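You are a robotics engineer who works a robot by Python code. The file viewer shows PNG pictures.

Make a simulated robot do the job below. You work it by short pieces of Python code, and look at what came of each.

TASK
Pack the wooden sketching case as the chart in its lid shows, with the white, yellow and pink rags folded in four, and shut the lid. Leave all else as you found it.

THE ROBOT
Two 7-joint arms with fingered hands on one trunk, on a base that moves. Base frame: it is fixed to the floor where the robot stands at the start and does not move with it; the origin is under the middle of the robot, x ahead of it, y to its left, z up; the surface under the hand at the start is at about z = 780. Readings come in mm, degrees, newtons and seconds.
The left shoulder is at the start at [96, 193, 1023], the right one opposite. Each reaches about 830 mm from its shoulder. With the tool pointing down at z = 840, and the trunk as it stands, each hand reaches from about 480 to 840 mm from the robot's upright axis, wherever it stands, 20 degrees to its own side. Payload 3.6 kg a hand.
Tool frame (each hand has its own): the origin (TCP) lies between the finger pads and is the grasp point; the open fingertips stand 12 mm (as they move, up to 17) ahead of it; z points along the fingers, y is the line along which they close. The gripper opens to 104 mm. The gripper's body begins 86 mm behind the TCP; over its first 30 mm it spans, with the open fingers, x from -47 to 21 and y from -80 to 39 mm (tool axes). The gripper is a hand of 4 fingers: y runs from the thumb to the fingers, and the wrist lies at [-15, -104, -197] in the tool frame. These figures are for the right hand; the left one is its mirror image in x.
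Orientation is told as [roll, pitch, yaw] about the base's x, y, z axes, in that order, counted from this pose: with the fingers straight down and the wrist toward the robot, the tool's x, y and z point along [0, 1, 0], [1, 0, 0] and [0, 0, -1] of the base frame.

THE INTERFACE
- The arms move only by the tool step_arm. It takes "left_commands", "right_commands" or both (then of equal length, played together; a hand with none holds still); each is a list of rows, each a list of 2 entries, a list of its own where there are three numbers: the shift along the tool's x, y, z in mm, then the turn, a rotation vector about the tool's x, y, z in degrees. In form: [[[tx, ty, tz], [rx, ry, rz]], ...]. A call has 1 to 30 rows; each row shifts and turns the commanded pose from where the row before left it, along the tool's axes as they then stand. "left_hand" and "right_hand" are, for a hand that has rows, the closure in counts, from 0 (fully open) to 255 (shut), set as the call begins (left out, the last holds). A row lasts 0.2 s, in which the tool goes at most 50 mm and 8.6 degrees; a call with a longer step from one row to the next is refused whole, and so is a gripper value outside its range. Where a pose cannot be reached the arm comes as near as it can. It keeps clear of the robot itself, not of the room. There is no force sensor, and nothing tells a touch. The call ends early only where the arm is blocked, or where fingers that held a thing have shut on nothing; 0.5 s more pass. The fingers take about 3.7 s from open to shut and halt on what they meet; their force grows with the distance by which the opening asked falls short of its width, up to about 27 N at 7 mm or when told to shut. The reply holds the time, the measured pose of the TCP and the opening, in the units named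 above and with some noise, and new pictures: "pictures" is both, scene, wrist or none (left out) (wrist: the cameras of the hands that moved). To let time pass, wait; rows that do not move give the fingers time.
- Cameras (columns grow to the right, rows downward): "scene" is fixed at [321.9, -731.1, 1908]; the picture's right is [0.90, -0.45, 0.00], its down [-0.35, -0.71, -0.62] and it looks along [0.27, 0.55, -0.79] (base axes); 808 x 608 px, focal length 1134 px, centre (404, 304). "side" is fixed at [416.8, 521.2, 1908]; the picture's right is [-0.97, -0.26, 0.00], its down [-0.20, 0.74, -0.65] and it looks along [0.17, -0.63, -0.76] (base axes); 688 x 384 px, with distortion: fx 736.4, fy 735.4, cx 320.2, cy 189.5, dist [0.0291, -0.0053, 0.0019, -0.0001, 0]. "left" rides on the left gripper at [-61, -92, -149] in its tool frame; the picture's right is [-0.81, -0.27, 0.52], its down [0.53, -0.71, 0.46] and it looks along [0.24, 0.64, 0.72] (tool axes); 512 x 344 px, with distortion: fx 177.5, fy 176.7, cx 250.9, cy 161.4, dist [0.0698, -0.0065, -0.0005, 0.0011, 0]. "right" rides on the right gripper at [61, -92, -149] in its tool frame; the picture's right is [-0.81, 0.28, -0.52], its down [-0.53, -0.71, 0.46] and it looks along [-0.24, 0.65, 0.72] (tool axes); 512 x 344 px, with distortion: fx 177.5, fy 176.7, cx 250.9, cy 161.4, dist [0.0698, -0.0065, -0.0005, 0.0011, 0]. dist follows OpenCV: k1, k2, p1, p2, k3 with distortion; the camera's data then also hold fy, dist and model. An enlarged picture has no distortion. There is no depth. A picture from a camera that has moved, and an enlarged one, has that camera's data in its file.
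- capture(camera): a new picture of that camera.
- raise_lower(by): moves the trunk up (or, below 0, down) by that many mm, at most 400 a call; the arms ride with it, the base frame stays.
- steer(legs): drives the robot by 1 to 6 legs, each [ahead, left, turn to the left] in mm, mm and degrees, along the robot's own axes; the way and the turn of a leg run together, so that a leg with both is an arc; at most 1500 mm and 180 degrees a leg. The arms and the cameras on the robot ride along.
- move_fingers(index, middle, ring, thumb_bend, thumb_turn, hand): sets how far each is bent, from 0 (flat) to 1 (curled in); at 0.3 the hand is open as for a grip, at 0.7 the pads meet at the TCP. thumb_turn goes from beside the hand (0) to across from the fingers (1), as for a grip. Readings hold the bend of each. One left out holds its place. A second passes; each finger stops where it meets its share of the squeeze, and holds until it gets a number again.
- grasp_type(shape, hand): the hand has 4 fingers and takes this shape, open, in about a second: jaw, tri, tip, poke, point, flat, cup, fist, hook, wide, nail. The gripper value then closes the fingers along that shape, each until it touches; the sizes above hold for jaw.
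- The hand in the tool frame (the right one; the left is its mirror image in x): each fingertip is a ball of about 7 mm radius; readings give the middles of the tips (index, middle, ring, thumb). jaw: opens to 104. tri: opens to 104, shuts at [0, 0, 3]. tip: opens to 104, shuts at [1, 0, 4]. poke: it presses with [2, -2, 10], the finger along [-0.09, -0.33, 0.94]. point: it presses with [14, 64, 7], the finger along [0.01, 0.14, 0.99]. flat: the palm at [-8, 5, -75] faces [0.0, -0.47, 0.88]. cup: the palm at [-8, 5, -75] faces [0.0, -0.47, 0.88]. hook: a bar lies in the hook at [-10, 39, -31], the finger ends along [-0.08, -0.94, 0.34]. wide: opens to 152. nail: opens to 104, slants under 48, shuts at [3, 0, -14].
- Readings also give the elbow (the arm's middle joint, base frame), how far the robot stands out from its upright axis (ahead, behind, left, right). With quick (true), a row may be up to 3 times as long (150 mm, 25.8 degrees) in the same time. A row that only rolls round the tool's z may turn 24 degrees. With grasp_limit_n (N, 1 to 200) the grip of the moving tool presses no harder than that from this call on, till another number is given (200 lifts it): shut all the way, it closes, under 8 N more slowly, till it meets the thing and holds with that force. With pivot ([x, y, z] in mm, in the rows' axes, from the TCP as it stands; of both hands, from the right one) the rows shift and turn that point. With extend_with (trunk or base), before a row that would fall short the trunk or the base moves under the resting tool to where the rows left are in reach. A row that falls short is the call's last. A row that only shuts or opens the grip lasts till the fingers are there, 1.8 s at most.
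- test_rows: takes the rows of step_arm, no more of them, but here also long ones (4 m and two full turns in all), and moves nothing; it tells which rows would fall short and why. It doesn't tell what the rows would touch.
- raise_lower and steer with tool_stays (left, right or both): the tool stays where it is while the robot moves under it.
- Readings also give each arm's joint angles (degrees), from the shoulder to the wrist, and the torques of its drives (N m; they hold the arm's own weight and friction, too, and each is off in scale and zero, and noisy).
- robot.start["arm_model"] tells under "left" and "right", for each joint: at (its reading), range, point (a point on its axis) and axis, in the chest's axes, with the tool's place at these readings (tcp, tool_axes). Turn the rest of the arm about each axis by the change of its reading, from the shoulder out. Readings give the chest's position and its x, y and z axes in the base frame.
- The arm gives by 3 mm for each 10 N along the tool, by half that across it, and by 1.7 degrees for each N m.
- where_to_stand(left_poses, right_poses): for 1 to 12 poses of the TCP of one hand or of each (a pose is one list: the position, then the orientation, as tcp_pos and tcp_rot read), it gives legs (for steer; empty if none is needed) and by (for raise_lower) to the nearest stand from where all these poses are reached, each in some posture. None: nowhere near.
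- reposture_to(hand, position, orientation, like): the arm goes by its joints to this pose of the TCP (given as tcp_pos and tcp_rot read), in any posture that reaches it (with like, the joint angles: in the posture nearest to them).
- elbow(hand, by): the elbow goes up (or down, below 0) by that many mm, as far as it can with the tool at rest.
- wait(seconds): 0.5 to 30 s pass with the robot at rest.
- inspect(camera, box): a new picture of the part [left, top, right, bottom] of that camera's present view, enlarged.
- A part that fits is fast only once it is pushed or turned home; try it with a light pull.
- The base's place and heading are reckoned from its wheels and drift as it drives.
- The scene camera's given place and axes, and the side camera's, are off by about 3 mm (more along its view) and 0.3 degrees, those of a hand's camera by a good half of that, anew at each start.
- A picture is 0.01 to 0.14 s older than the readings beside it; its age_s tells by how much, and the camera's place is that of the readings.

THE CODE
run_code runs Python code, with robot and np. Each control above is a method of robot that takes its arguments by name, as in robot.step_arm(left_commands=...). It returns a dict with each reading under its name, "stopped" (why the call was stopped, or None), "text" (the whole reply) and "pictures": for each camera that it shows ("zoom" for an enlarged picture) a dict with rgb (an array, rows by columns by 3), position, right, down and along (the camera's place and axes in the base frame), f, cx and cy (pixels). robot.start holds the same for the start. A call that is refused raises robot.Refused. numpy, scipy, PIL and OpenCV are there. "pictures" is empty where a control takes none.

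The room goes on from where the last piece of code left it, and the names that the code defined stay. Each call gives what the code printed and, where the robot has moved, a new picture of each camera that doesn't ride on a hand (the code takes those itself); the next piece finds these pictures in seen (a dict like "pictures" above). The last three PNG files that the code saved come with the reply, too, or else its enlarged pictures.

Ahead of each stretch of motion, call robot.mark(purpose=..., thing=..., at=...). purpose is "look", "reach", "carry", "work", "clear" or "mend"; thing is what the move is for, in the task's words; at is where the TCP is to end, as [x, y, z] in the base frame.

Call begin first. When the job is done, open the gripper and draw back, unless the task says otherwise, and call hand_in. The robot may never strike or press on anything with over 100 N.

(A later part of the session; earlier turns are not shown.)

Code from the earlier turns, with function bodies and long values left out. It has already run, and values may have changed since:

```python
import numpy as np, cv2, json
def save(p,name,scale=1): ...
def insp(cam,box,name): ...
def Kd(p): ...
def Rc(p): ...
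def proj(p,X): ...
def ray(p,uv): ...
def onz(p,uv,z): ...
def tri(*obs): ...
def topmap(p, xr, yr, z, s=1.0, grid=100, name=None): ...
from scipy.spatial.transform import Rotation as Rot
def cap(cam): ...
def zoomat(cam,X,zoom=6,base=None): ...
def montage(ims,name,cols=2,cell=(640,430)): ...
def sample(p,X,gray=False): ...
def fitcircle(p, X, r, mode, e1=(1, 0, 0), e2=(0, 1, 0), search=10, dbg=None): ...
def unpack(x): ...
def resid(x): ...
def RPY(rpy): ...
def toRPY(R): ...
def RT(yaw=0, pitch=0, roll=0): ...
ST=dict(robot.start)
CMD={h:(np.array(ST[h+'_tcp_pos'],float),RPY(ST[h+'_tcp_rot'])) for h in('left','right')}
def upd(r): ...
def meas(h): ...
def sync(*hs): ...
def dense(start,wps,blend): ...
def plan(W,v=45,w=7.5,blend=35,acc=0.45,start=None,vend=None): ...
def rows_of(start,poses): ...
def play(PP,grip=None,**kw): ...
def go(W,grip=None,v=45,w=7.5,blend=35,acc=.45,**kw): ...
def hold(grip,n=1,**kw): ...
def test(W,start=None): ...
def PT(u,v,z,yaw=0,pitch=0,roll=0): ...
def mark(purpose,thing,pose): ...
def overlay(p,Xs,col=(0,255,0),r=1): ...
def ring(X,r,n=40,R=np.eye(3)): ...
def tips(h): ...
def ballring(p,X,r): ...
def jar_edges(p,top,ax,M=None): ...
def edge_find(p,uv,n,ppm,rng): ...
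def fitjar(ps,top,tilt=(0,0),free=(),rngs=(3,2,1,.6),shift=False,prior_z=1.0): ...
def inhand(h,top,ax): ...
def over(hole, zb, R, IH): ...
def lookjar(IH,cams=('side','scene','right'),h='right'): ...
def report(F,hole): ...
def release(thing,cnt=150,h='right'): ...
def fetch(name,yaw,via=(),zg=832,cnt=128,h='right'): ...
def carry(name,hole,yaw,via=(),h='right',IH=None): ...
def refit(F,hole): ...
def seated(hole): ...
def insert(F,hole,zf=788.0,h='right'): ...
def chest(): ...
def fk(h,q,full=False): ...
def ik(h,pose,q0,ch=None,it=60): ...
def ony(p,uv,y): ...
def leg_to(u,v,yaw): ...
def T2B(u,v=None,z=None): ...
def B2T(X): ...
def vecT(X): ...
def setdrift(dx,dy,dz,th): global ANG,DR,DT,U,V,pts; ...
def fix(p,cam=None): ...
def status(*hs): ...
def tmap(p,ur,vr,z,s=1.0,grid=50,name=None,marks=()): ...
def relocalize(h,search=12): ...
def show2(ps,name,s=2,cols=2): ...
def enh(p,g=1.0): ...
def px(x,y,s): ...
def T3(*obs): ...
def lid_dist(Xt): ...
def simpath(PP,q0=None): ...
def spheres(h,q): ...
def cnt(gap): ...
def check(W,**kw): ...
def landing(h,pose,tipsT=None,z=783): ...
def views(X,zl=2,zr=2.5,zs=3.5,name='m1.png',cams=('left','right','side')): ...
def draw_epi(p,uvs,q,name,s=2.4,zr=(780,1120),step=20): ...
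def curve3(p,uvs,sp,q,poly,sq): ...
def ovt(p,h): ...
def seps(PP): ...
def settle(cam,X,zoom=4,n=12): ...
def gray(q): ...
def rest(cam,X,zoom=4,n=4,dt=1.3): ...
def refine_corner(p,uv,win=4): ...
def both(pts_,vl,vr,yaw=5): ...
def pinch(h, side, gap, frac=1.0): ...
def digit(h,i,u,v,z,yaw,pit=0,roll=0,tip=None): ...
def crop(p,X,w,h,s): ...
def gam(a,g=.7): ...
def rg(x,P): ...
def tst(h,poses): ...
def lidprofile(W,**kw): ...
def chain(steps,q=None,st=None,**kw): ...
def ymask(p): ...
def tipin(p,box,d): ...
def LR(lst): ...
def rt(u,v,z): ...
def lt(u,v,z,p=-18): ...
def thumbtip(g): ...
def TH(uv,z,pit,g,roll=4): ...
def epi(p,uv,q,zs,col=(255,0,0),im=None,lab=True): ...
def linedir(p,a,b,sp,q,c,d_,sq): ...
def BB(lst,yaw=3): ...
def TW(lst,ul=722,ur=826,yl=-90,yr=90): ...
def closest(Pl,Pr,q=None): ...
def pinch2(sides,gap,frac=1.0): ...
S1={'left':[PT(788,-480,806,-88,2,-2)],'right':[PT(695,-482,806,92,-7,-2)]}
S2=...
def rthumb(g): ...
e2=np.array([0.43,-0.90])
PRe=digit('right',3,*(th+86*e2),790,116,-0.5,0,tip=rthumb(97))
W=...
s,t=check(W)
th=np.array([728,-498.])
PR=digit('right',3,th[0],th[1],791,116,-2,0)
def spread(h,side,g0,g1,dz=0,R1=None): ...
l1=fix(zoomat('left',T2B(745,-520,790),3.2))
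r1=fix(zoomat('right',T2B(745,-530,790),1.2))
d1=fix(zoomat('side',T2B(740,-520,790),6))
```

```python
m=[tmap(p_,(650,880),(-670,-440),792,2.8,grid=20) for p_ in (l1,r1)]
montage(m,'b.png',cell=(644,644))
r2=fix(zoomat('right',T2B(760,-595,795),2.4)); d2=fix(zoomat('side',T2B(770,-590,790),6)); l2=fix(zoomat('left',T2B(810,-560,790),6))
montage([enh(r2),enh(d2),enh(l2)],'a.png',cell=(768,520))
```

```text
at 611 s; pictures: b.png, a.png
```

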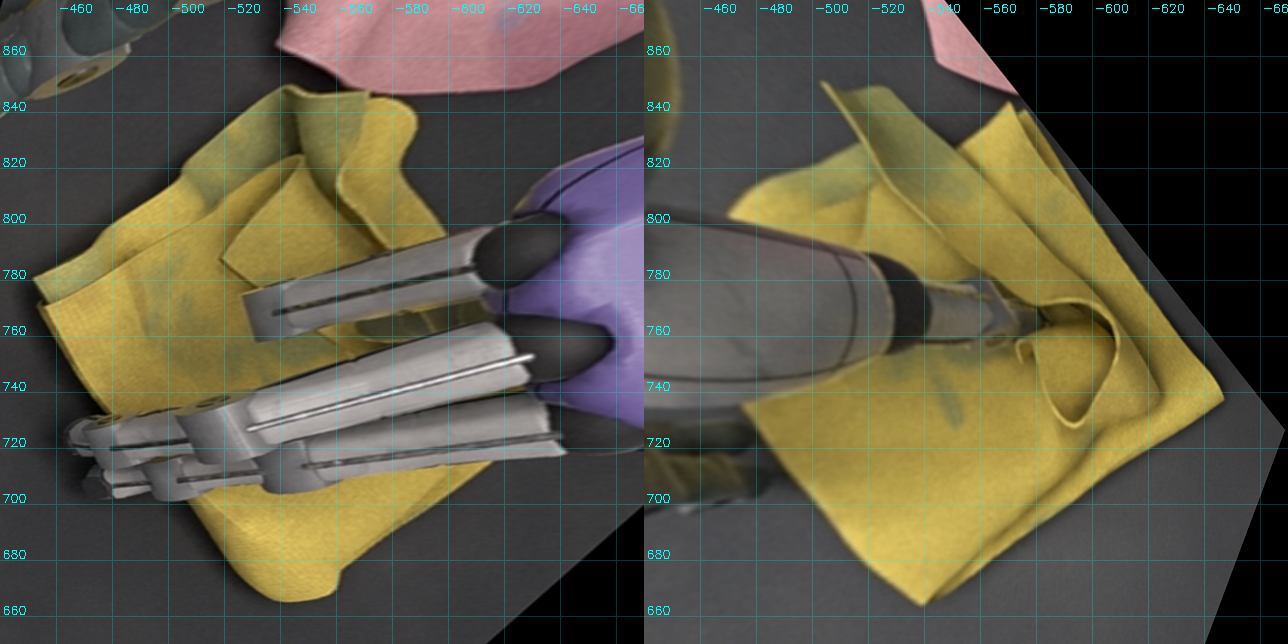

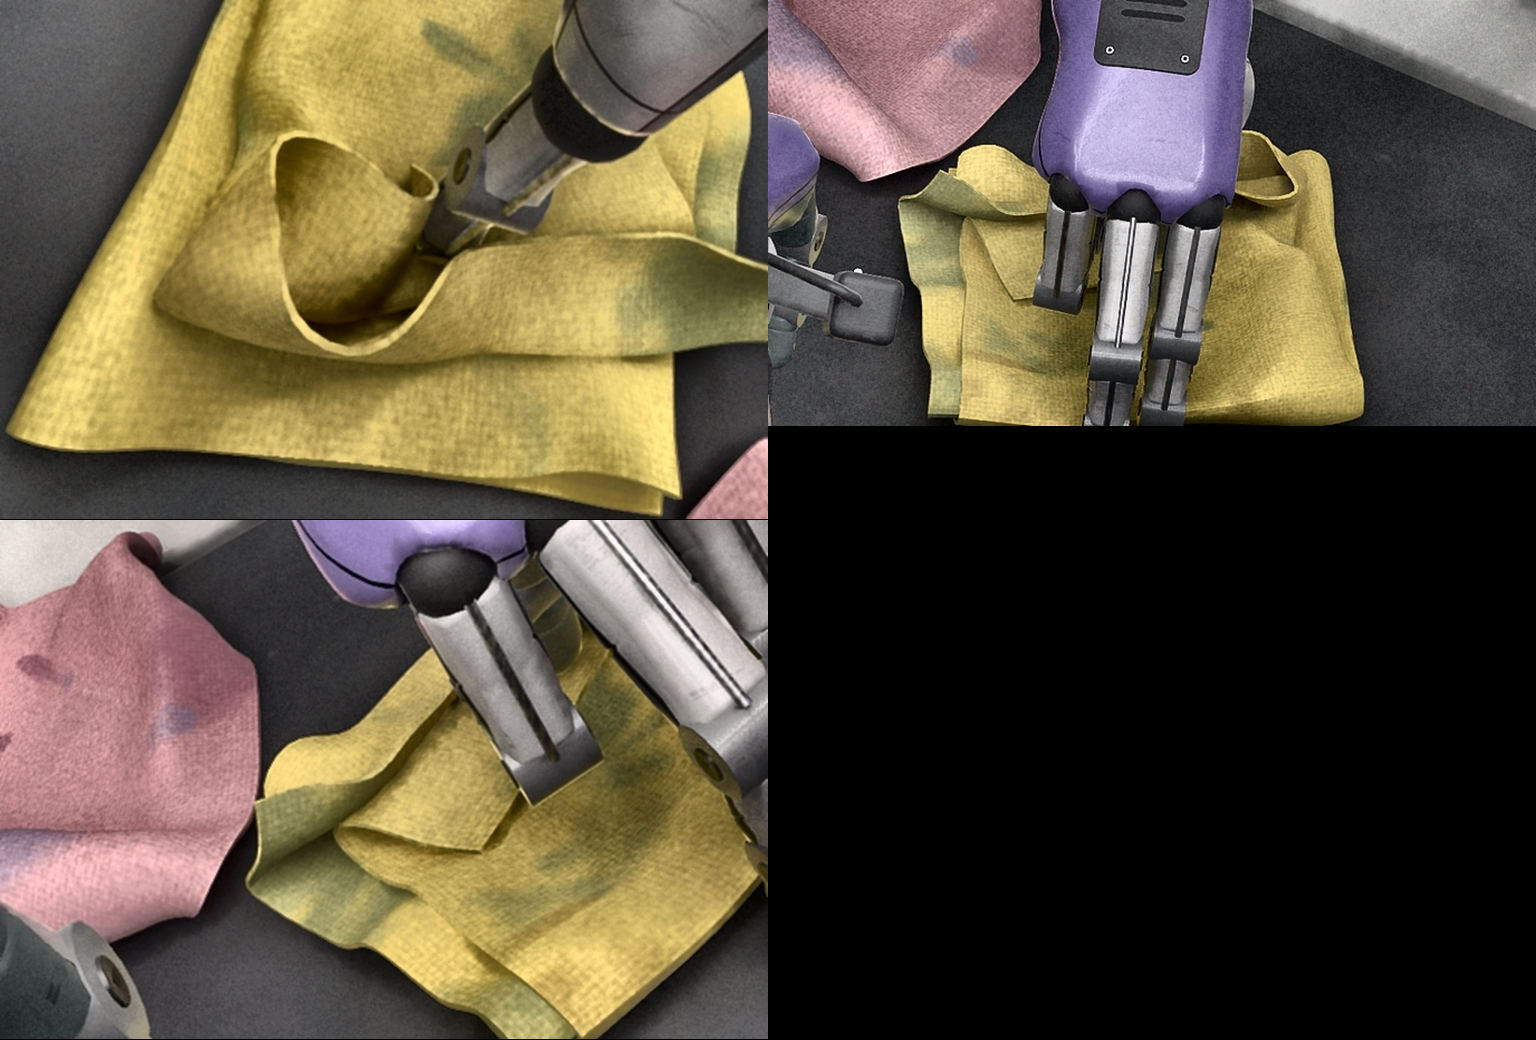

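```python
print(ST['right_fingertips'])
ft96=(np.array(ST['right_fingertips'][0])+np.array(ST['right_fingertips'][1]))/2; tt96=np.array(ST['right_fingertips'][3])
def ftip(g): return np.array([0,np.interp(g,[9,38,96],[13,26.8,ft96[1]]),np.interp(g,[9,38,60,96],[3.7,4.1,4.1,ft96[2]])])
def ttip(g): return np.array([0,np.interp(g,[9,38,96],[-13,-26.7,tt96[1]]),np.interp(g,[9,38,96],[2.6,2.9,tt96[2]])])
th=np.array([765,-577.5]); e2=np.array([np.cos(np.radians(-62)),np.sin(np.radians(-62))])
poses=[]
for k in range(9):
    g=max(54,96-5.6*(k+1)); poses.append(digit('right',3,th[0],th[1],790,118,-min(13,4.5*(k+1)),0,tip=ttip(g)))
poses+=[digit('right',3,th[0],th[1],790,118,-6,0,tip=ttip(54)),digit('right',3,th[0],th[1],790.5,118,1,0,tip=ttip(54))]
print(test({'right':poses}).split('\n')[0])
play({'right':poses},{'right':cnt(54)})
status('right'); print([B2T(t_).round(1) for t_ in tips('right')])
r1=fix(zoomat('right',T2B(755,-560,790),1.3)); d1=fix(zoomat('side',T2B(750,-550,790),6))
montage([enh(r1),enh(d1)],'a.png',cell=(768,520))
```

```text
[[8.1, 56.0, 4.1], [-8.9, 55.5, 3.6], [-25.1, -7.6, -55.1], [1.3, -56.8, 4.0]]
every row is in reach
right T [ 748.2 -546.8  795.1] rpy [ -0.3   1.  117.8] err [-0.4 -0.3  2. ] [ 0.  -0.3 -0.2] gap 59.7 q [-49.2, 130.9, 76.9, 66.5, 131.8, -89.5, -103.8] elb [ 526. -685. 1032.]
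t 613.8 stopped None
[array([ 725.2, -521.1,  791.1]), array([ 740.1, -512.8,  791.1]), array([ 773.2, -541.1,  850.5]), array([ 766.5, -581.3,  792.3])]
at 614 s; pictures: scene, side, a.png
```

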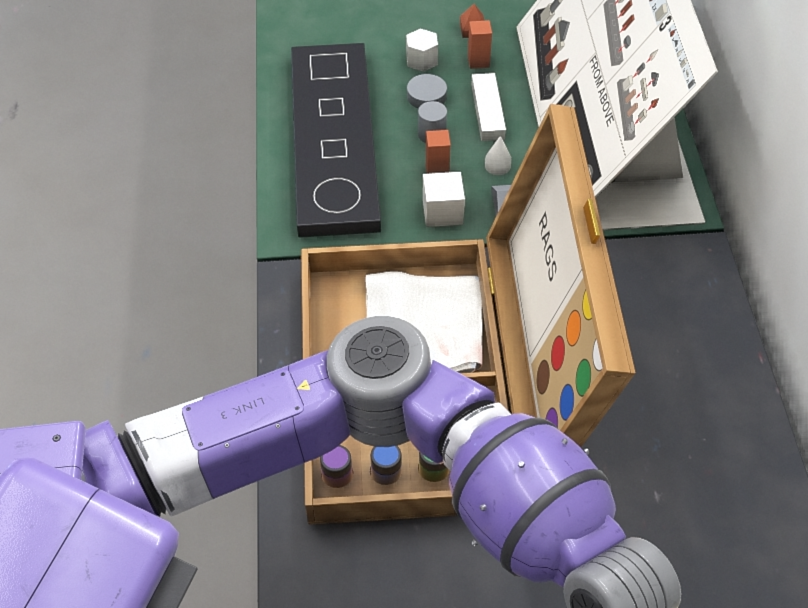

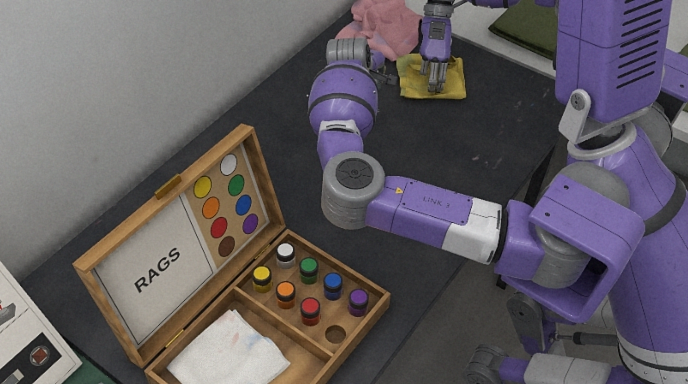

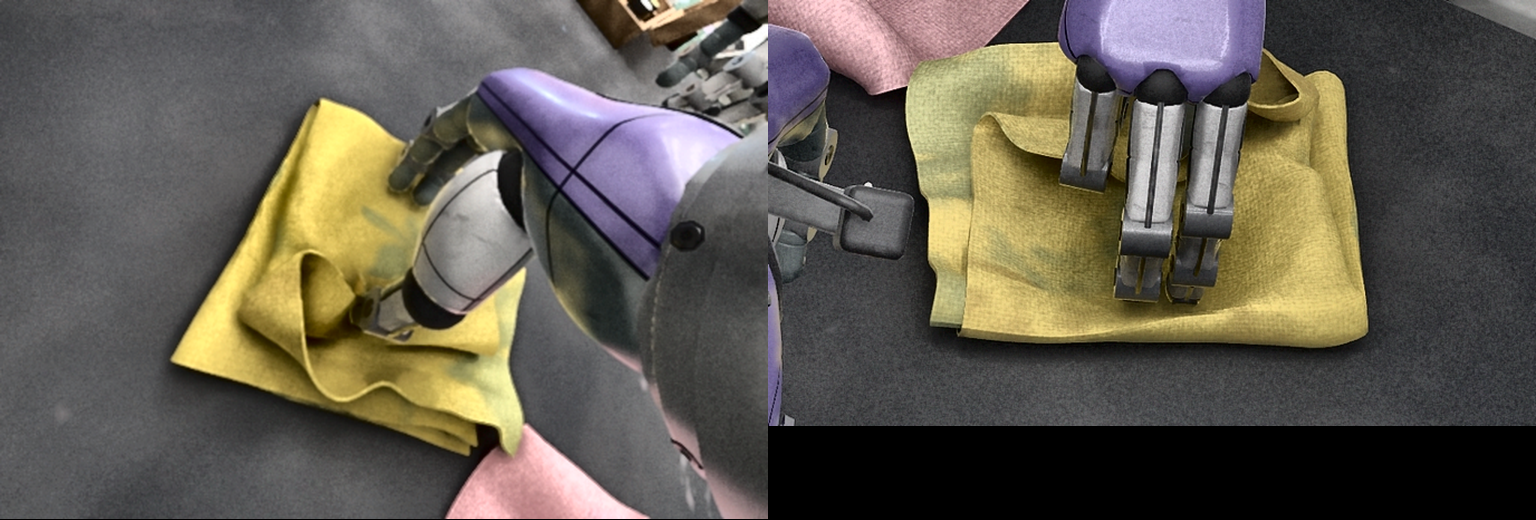

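```python
spread('right',+1,58,103,-1.0,RT(118,0.5,0))
status('right'); print([B2T(t_).round(1) for t_ in tips('right')])
l1=fix(zoomat('left',T2B(765,-560,790),3.5)); r1=fix(zoomat('right',T2B(765,-580,790),1.2)); d1=fix(zoomat('side',T2B(760,-560,790),6))
montage([enh(l1),enh(r1),enh(d1)],'a.png',cell=(768,520))
```

```text
right T [ 759.1 -565.9  794.2] rpy [ -0.4   0.2 118.1] err [0.  0.5 2.1] [ 0.3 -0.4  0.1] gap 94.4 q [-50.2, 133.0, 77.0, 58.3, 132.6, -93.4, -108.9] elb [ 535. -677. 1028.]
t 616.5 stopped None
[array([ 724. , -517.6,  790.9]), array([ 738.8, -510.8,  791. ]), array([ 784.4, -560.9,  849.5]), array([ 786.8, -618.1,  793.8])]
at 619 s; pictures: scene, side, a.png
```

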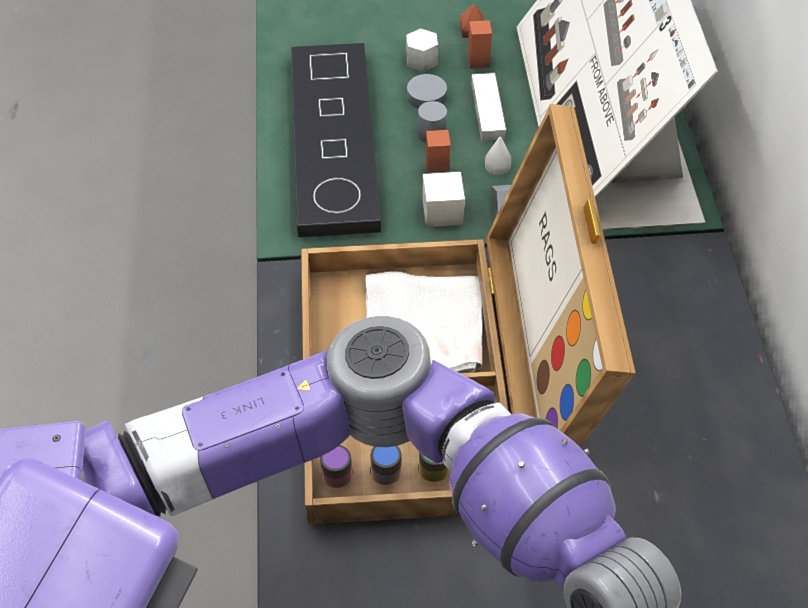

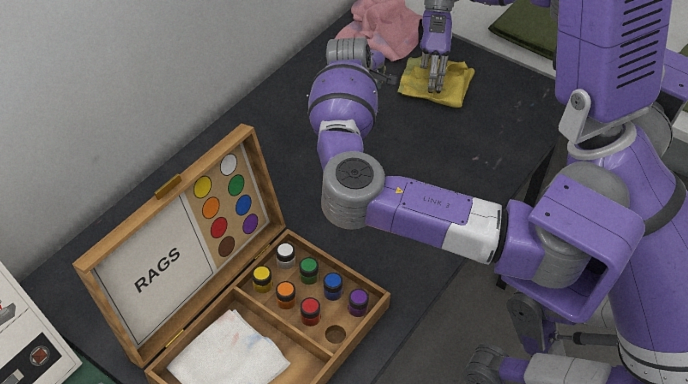

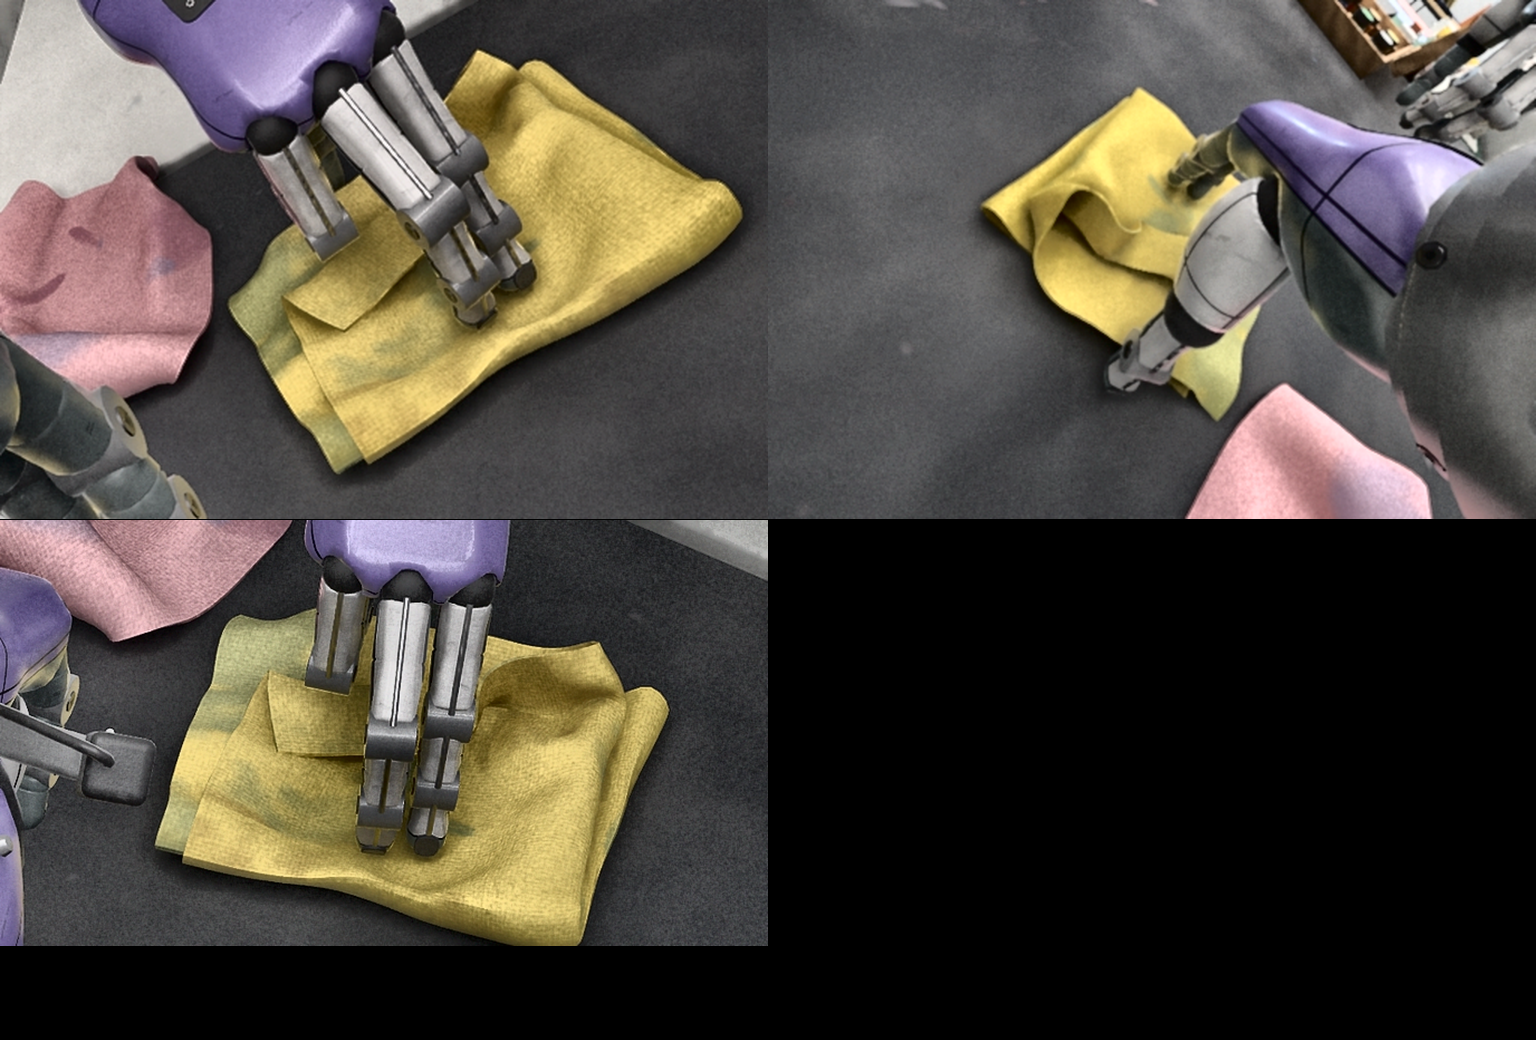

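```python
m=[tmap(p_,(640,870),(-670,-440),792,2.8,grid=20) for p_ in (l1,r1)]
montage(m,'b.png',cell=(644,644))
for c_,yw_ in (((715,-350),35),((715,-370),20),((705,-330),50)):
    print(c_,yw_)
    check({'right':[PT(750,-540,793,112,0),PT(735,-450,793,(118+yw_)/2,0),PT(*c_,793,yw_,0)],'left':[PT(790,-300,885,-60,-5),PT(760,-170,900,-20,-5),PT(700,-110,900,10,0)]})
    e_=np.array([np.cos(np.radians(yw_)),np.sin(np.radians(yw_))]); g_=np.array(c_)+e_*32
    check({'left':[PT(740,-250,880,-10,0),PT(*g_,830,yw_,0),PT(*g_,793,yw_,0)],'right':[PT(750,-600,880,100,0)]*3})
```

```text
(715, -350) 35
{'ik': 0, 'lid': 86, 'arms': 150, 'wall': 206, 'q': {'right': array([-33., 135.,  59., 122.,  62., -43.,  56.]), 'left': array([ 149.,   55., -100.,  130.,   69.,  -85.,   86.])}, 'elb': {'right': array([ 529., -671., 1091.]), 'left': array([ 488.,  156., 1096.])}} every row is in reach
{'ik': 0, 'lid': 88, 'arms': 101, 'wall': 205, 'q': {'left': array([ 136.,    1., -106.,   92.,   68.,  -96.,  126.]), 'right': array([-40., 124.,  78.,  64., 134., -93., -90.])}, 'elb': {'left': array([ 608., -102., 1065.]), 'right': array([ 494., -711., 1062.])}} every row is in reach
(715, -370) 20
{'ik': 0, 'lid': 86, 'arms': 147, 'wall': 206, 'q': {'right': array([-35., 133.,  62., 125.,  54., -54.,  74.]), 'left': array([ 149.,   55., -100.,  130.,   69.,  -85.,   86.])}, 'elb': {'right': array([ 526., -676., 1084.]), 'left': array([ 488.,  156., 1096.])}} every row is in reach
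{'ik': 0, 'lid': 88, 'arms': 98, 'wall': 205, 'q': {'left': array([ 136.,    1., -106.,   93.,   64.,  -88.,  115.]), 'right': array([-40., 124.,  78.,  64., 134., -93., -90.])}, 'elb': {'left': array([ 608., -103., 1065.]), 'right': array([ 494., -711., 1062.])}} every row is in reach
(705, -330) 50
{'ik': 0, 'lid': 86, 'arms': 150, 'wall': 206, 'q': {'right': array([-31., 137.,  57., 119.,  74., -34.,  36.]), 'left': array([ 149.,   55., -100.,  130.,   69.,  -85.,   86.])}, 'elb': {'right': array([ 534., -662., 1100.]), 'left': array([ 487.,  156., 1096.])}} every row is in reach
{'ik': 0, 'lid': 88, 'arms': 115, 'wall': 205, 'q': {'left': array([ 136.,    2., -106.,   93.,   74., -103.,  139.]), 'right': array([-40., 124.,  78.,  64., 134., -93., -90.])}, 'elb': {'left': array([ 609.,  -98., 1063.]), 'right': array([ 494., -711., 1062.])}} every row is in reach
at 623 s; pictures: scene, side, b.png
```

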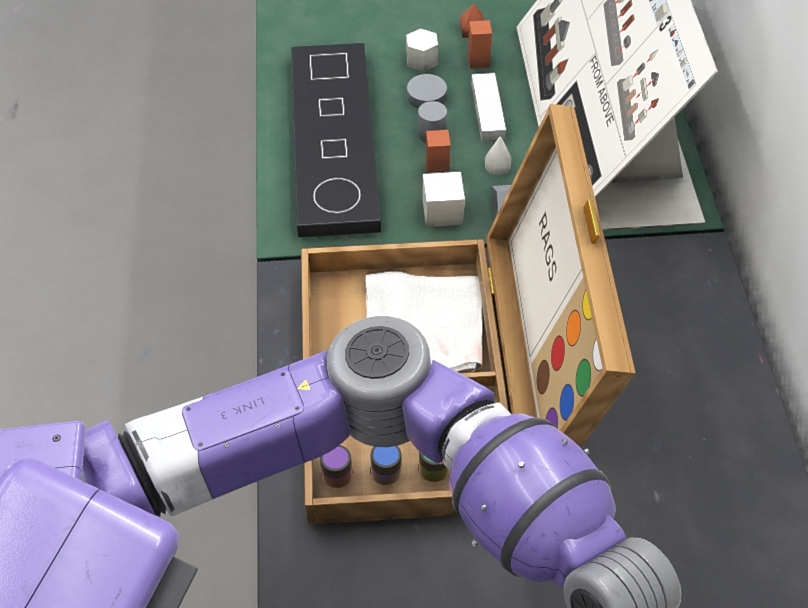

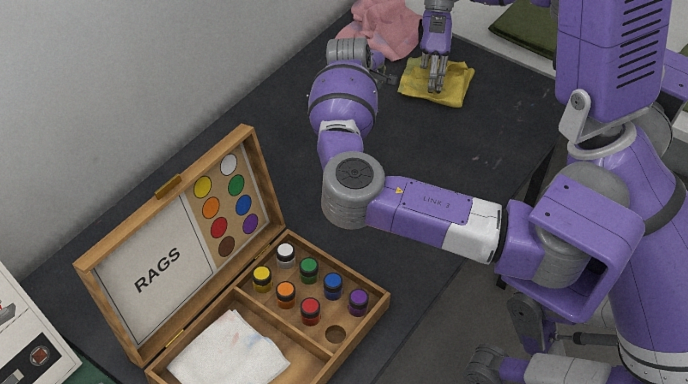

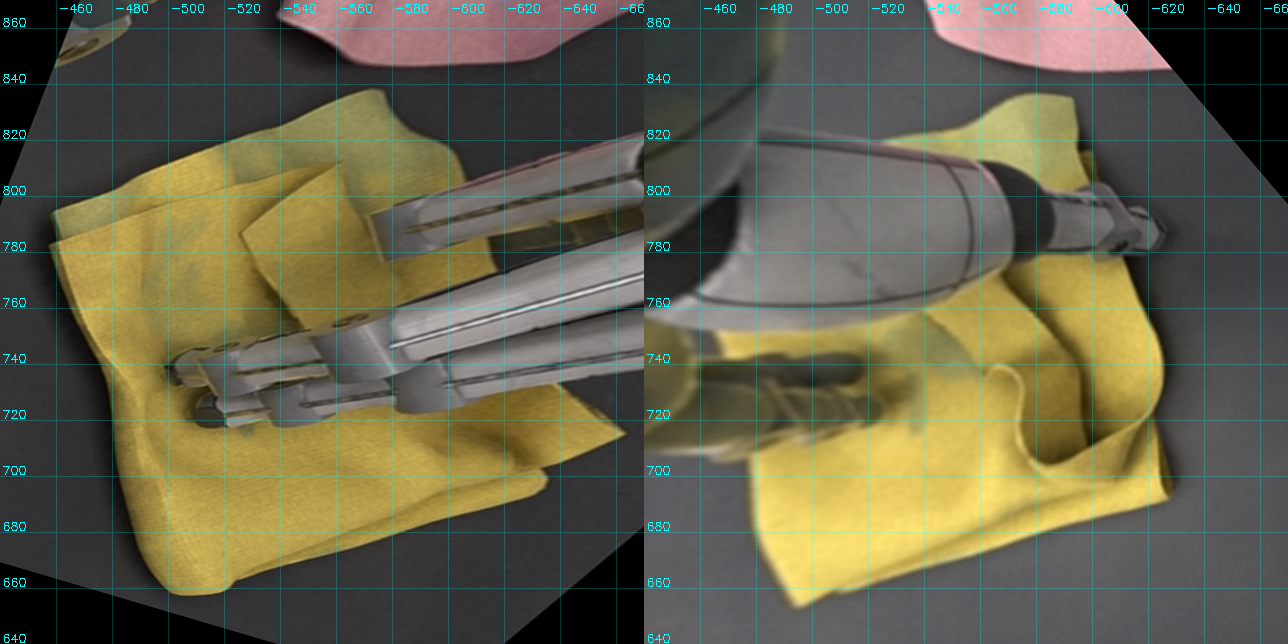

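```python
fc=np.array([731.4,-514.2])
poses=[]
for k in range(6):
    g=max(66,98-5.6*(k+1)); poses.append(digit('right',0,fc[0],fc[1],789,118,min(7,3.5*(k+1)) if k<5 else 3,0,tip=ftip(g)))
poses+=[digit('right',0,fc[0],fc[1],788.7,118,-0.3,0,tip=ftip(66))]*2
mark('carry','yellow rag',PT(712,-345,793))
play({'right':poses},{'right':cnt(66)})
status('right'); print([B2T(t_).round(1) for t_ in tips('right')])
z_=B2T(CMD['right'][0])[2]
W={'right':[PT(740,-480,z_,104,-0.3),PT(724,-405,z_,72,-0.3),PT(712,-345,z_,45,-0.3)],'left':[PT(785,-260,890,-55,-5),PT(760,-190,895,-20,-3),PT(745,-150,895,8,0)]}
s,t=check(W)
if 'short' not in t and s['arms']>20 and s['lid']>10:
    go(W,v=16,w=5.5,blend=35,acc=.3)
    status(); print([B2T(t_).round(1) for t_ in tips('right')])
    l1=fix(zoomat('left',T2B(715,-345,790),2.5)); r1=fix(zoomat('right',T2B(705,-345,790),1.2))
    montage([enh(l1),enh(r1)],'a.png',cell=(768,520))
    m=[tmap(p_,(600,830),(-460,-230),792,2.8,grid=20) for p_ in (l1,r1)]
    montage(m,'b.png',cell=(644,644))
```

```text
right T [ 750.4 -550.1  794.8] rpy [ -0.4  -0.4 118. ] err [-0.1  0.1  2.3] [ 0.1 -0.4 -0. ] gap 32.0 q [-49.6, 131.6, 76.7, 63.7, 133.3, -90.9, -105.9] elb [ 529. -682. 1030.]
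t 626.1 stopped None
[array([ 733.8, -535.5,  790.3]), array([ 746.6, -523.8,  791.2]), array([ 774.1, -544.1,  857.3]), array([ 757.5, -566.2,  793.7])]
{'ik': 0, 'lid': 81, 'arms': 137, 'wall': 214, 'q': {'right': array([-30., 136.,  55., 120.,  70., -34.,  42.]), 'left': array([ 147.,   45., -100.,  119.,   68.,  -82.,   84.])}, 'elb': {'right': array([ 527., -668., 1101.]), 'left': array([ 527.,  117., 1101.])}} every row is in reach
left T [ 743.9 -150.7  895.4] rpy [-0.2  0.   7.6] err [-1.1 -0.7  0.4] [-0.2  0.  -0.4] gap 44.1 q [146.1, 45.0, -98.8, 119.5, 67.5, -82.4, 83.9] elb [ 527.  118. 1096.]
right T [ 712.6 -345.6  795.2] rpy [-0.4 -0.1 45.1] err [ 0.6 -0.6  2.7] [-0.4  0.   0.1] gap 32.4 q [-32.7, 134.3, 59.5, 119.9, 70.4, -37.8, 39.7] elb [ 527. -673. 1090.]
t 630.7 stopped None
[array([ 720.7, -324.4,  791.2]), array([ 736.6, -334.2,  791.4]), array([ 725.4, -367.1,  852.5]), array([ 698.4, -364. ,  793.6])]
at 631 s; pictures: scene, side, a.png, b.png
```

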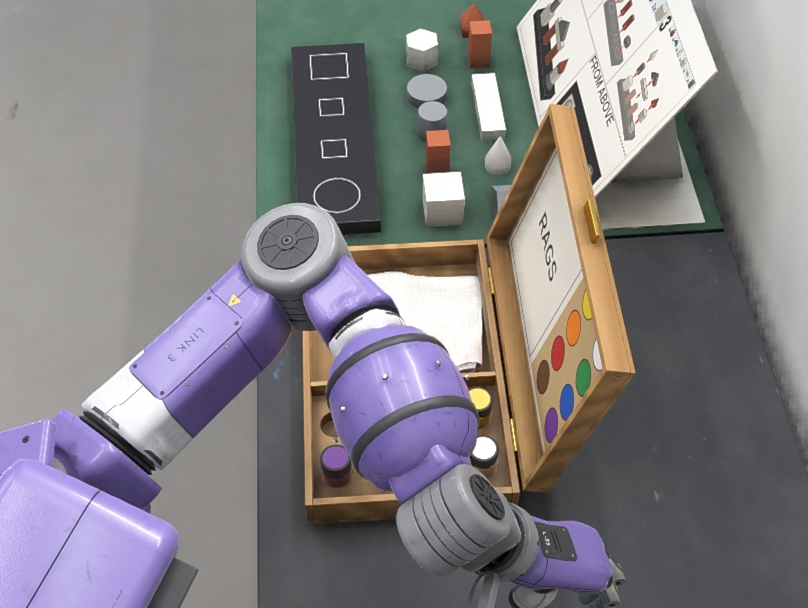

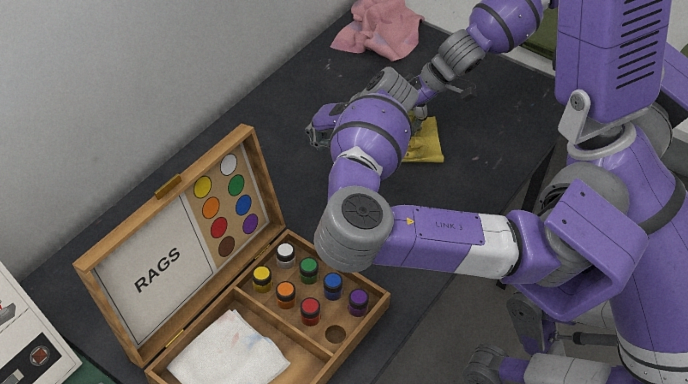

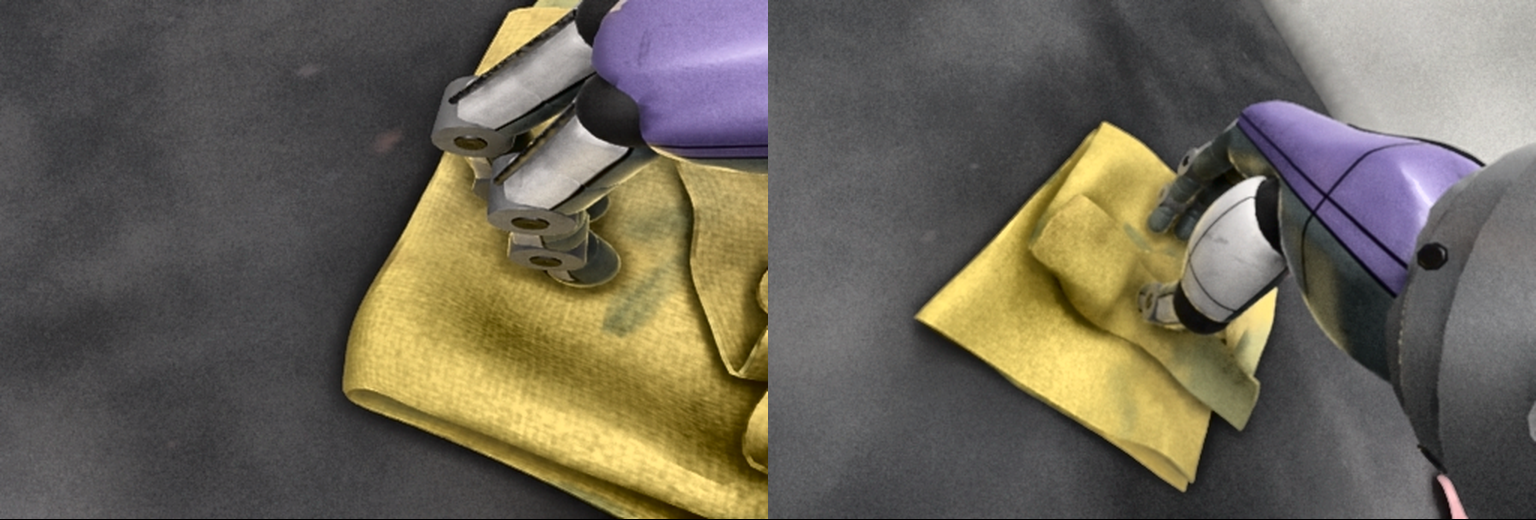

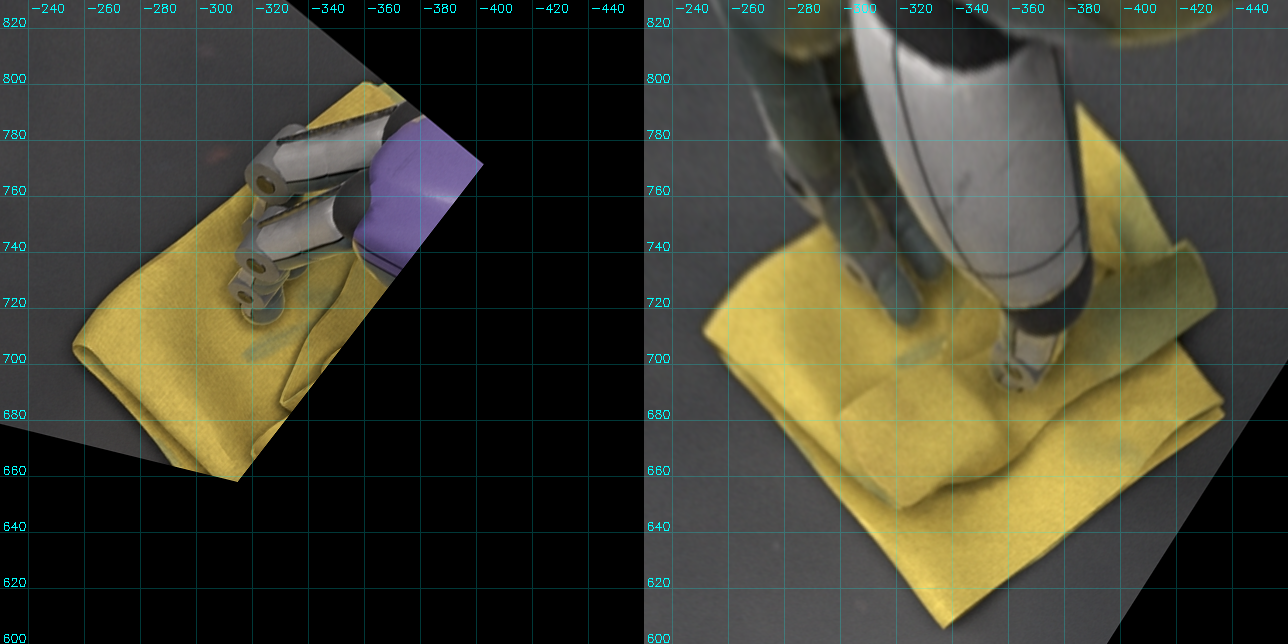

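```python
mark('mend','yellow rag',PT(688,-369,793))
p_,R_=CMD['right']
play({'right':[(p_-np.array([0,0,1.0]),RT(45,-2.5,0))]})
spread('right',+1,32,98,0,RT(45,-1.0,0))
status('right'); print([B2T(t_).round(1) for t_ in tips('right')])
l1=fix(zoomat('left',T2B(715,-345,790),1.5)); r1=fix(zoomat('right',T2B(695,-355,790),1.1)); d1=fix(zoomat('side',T2B(700,-350,790),5))
montage([enh(l1),enh(r1),enh(d1)],'a.png',cell=(768,520))
m=[tmap(p_,(590,820),(-460,-230),792,2.8,grid=20) for p_ in (l1,r1)]
montage(m,'b.png',cell=(644,644))
```

```text
right T [ 688.8 -367.5  794.8] rpy [-0.  -0.7 44.9] err [0.2 0.8 3.3] [-0.1  0.3 -0.1] gap 96.3 q [-31.1, 127.9, 57.5, 125.8, 68.0, -38.0, 40.0] elb [ 502. -699. 1086.]
t 634.8 stopped None
[array([ 722.2, -321.3,  792.2]), array([ 735.9, -333.7,  791.8]), array([ 700.7, -390.9,  851.5]), array([ 651.2, -406.9,  791.1])]
at 637 s; pictures: scene, side, a.png, b.png
```

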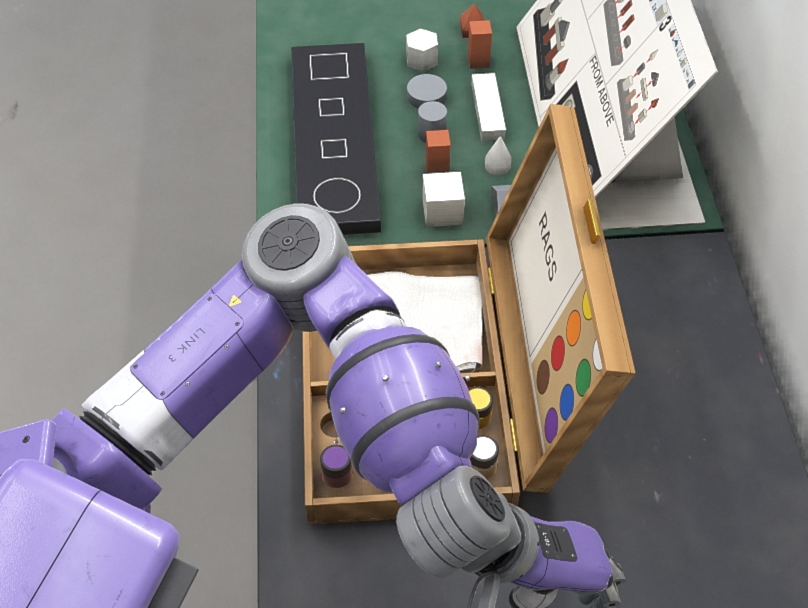

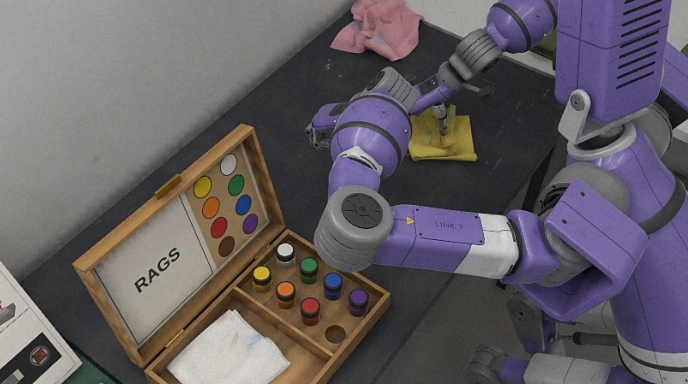

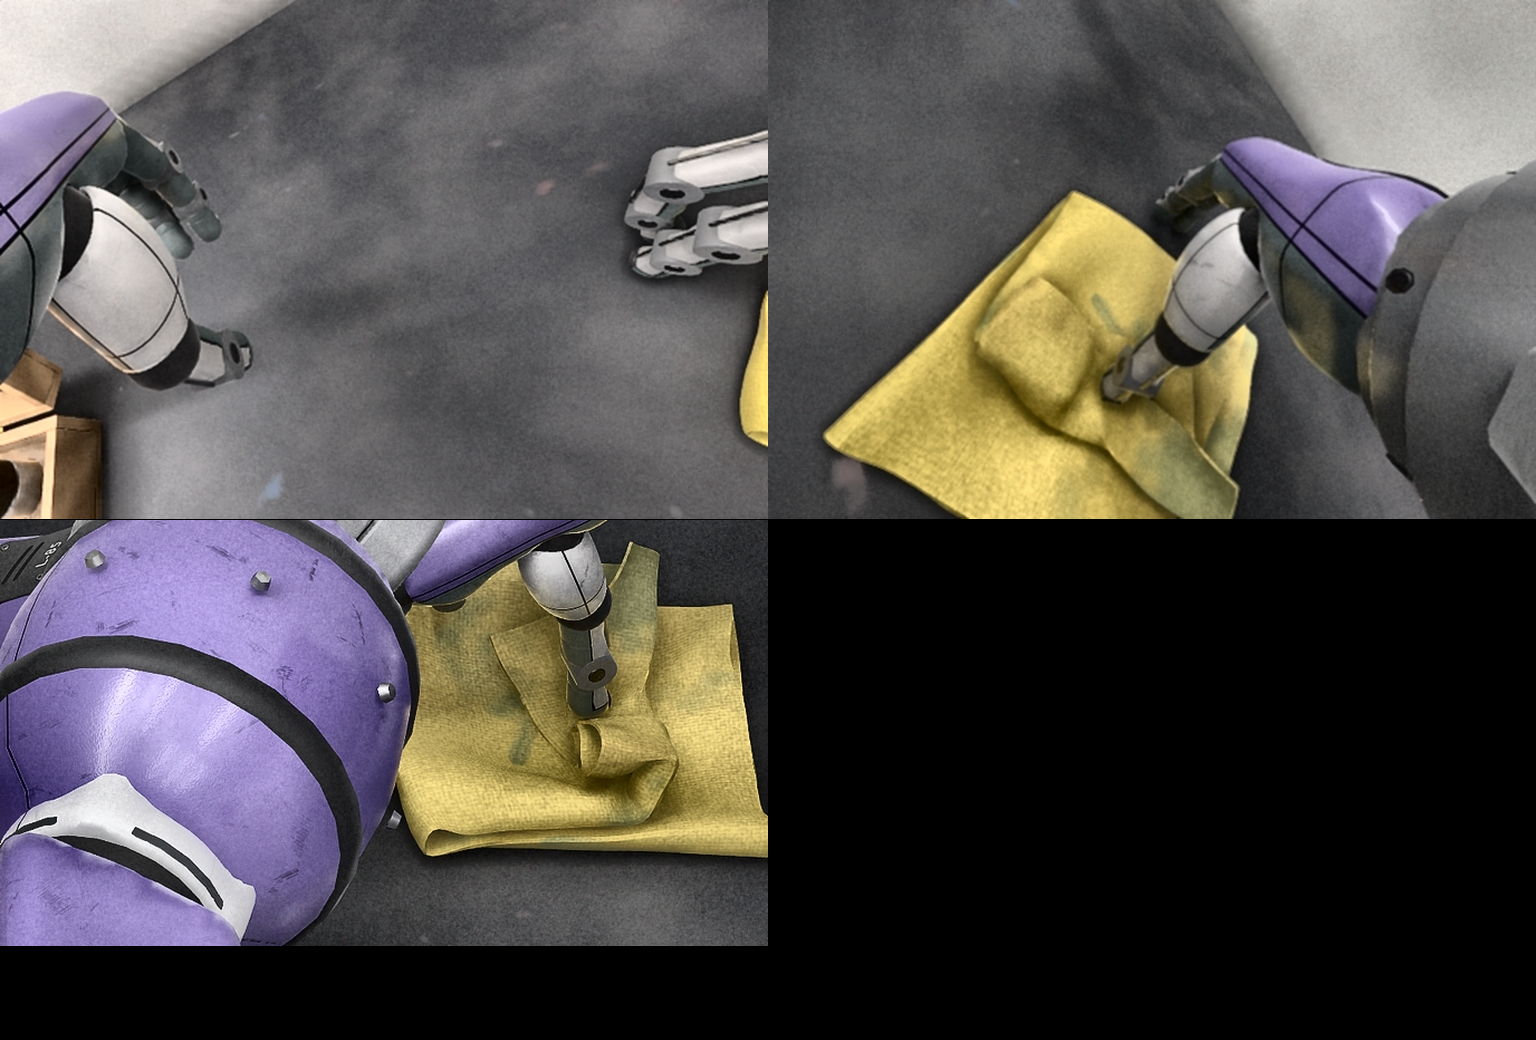

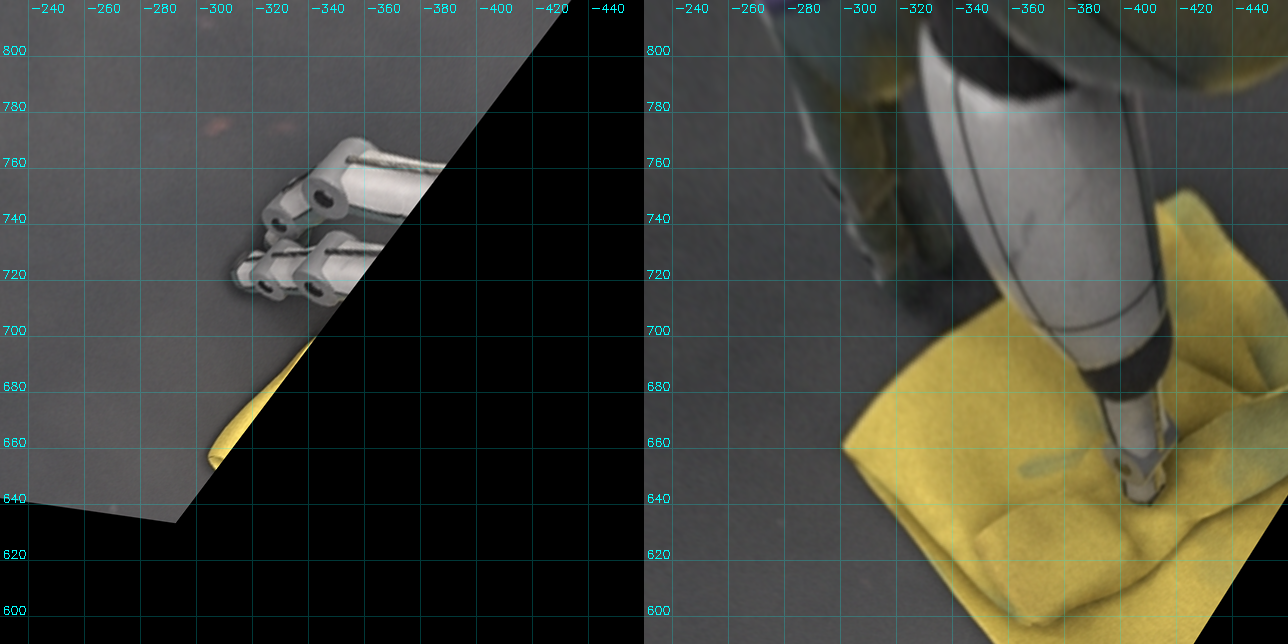

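```python
p_,R_=CMD['right']; y_=R_[:,1].copy(); y_[2]=0; y_/=np.linalg.norm(y_)
mark('carry','yellow rag',p_+y_*68)
go({'right':[(p_+y_*68,R_)]},v=18)
W={'right':[(p_+y_*68+np.array([0,0,45.]),R_),PT(735,-450,880,35,0),PT(760,-590,915,20,-5)],'left':[PT(745,-155,895,10,0),PT(745,-215,880,24,0),PT(738,-318,835,40,0)]}
s,t=check(W)
if 'short' not in t and s['arms']>15:
    mark('reach','yellow rag',PT(735,-320,795))
    go(W,{'left':cnt(32),'right':cnt(42)},v=38,w=7,blend=30)
    status()
    l1=fix(zoomat('left',T2B(715,-345,790),1.3)); r1=fix(zoomat('right',T2B(705,-345,790),3)); 
    montage([enh(l1),enh(r1)],'a.png',cell=(768,520))
    m=[tmap(p_,(600,830),(-460,-230),793,2.8,grid=20) for p_ in (l1,r1)]
    montage(m,'b.png',cell=(644,644))
```

```text
{'ik': 0, 'lid': 115, 'arms': 92, 'wall': 262, 'q': {'right': array([-14., 104.,  60., 108.,  92., -53.,  13.]), 'left': array([ 138.,    4., -100.,   93.,   71., -103.,  127.])}, 'elb': {'right': array([ 389., -764., 1073.]), 'left': array([ 607.,  -91., 1077.])}} every row is in reach
left T [ 737.3 -319.2  834.9] rpy [ 0.  -0.3 39.9] err [-0.7 -1.2 -0.1] [ 0.1 -0.3 -0.1] gap 32.8 q [138.0, 3.4, -100.6, 93.3, 71.4, -102.7, 127.0] elb [ 606.  -92. 1078.]
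right T [ 760.2 -590.4  914.4] rpy [ 0.1 -5.3 19.9] err [ 0.2 -0.4 -0.6] [ 0.1 -0.3 -0.1] gap 41.0 q [-14.0, 104.0, 59.1, 107.8, 92.3, -52.8, 12.6] elb [ 388. -765. 1074.]
t 641.7 stopped None
at 642 s; pictures: scene, side, a.png, b.png
```

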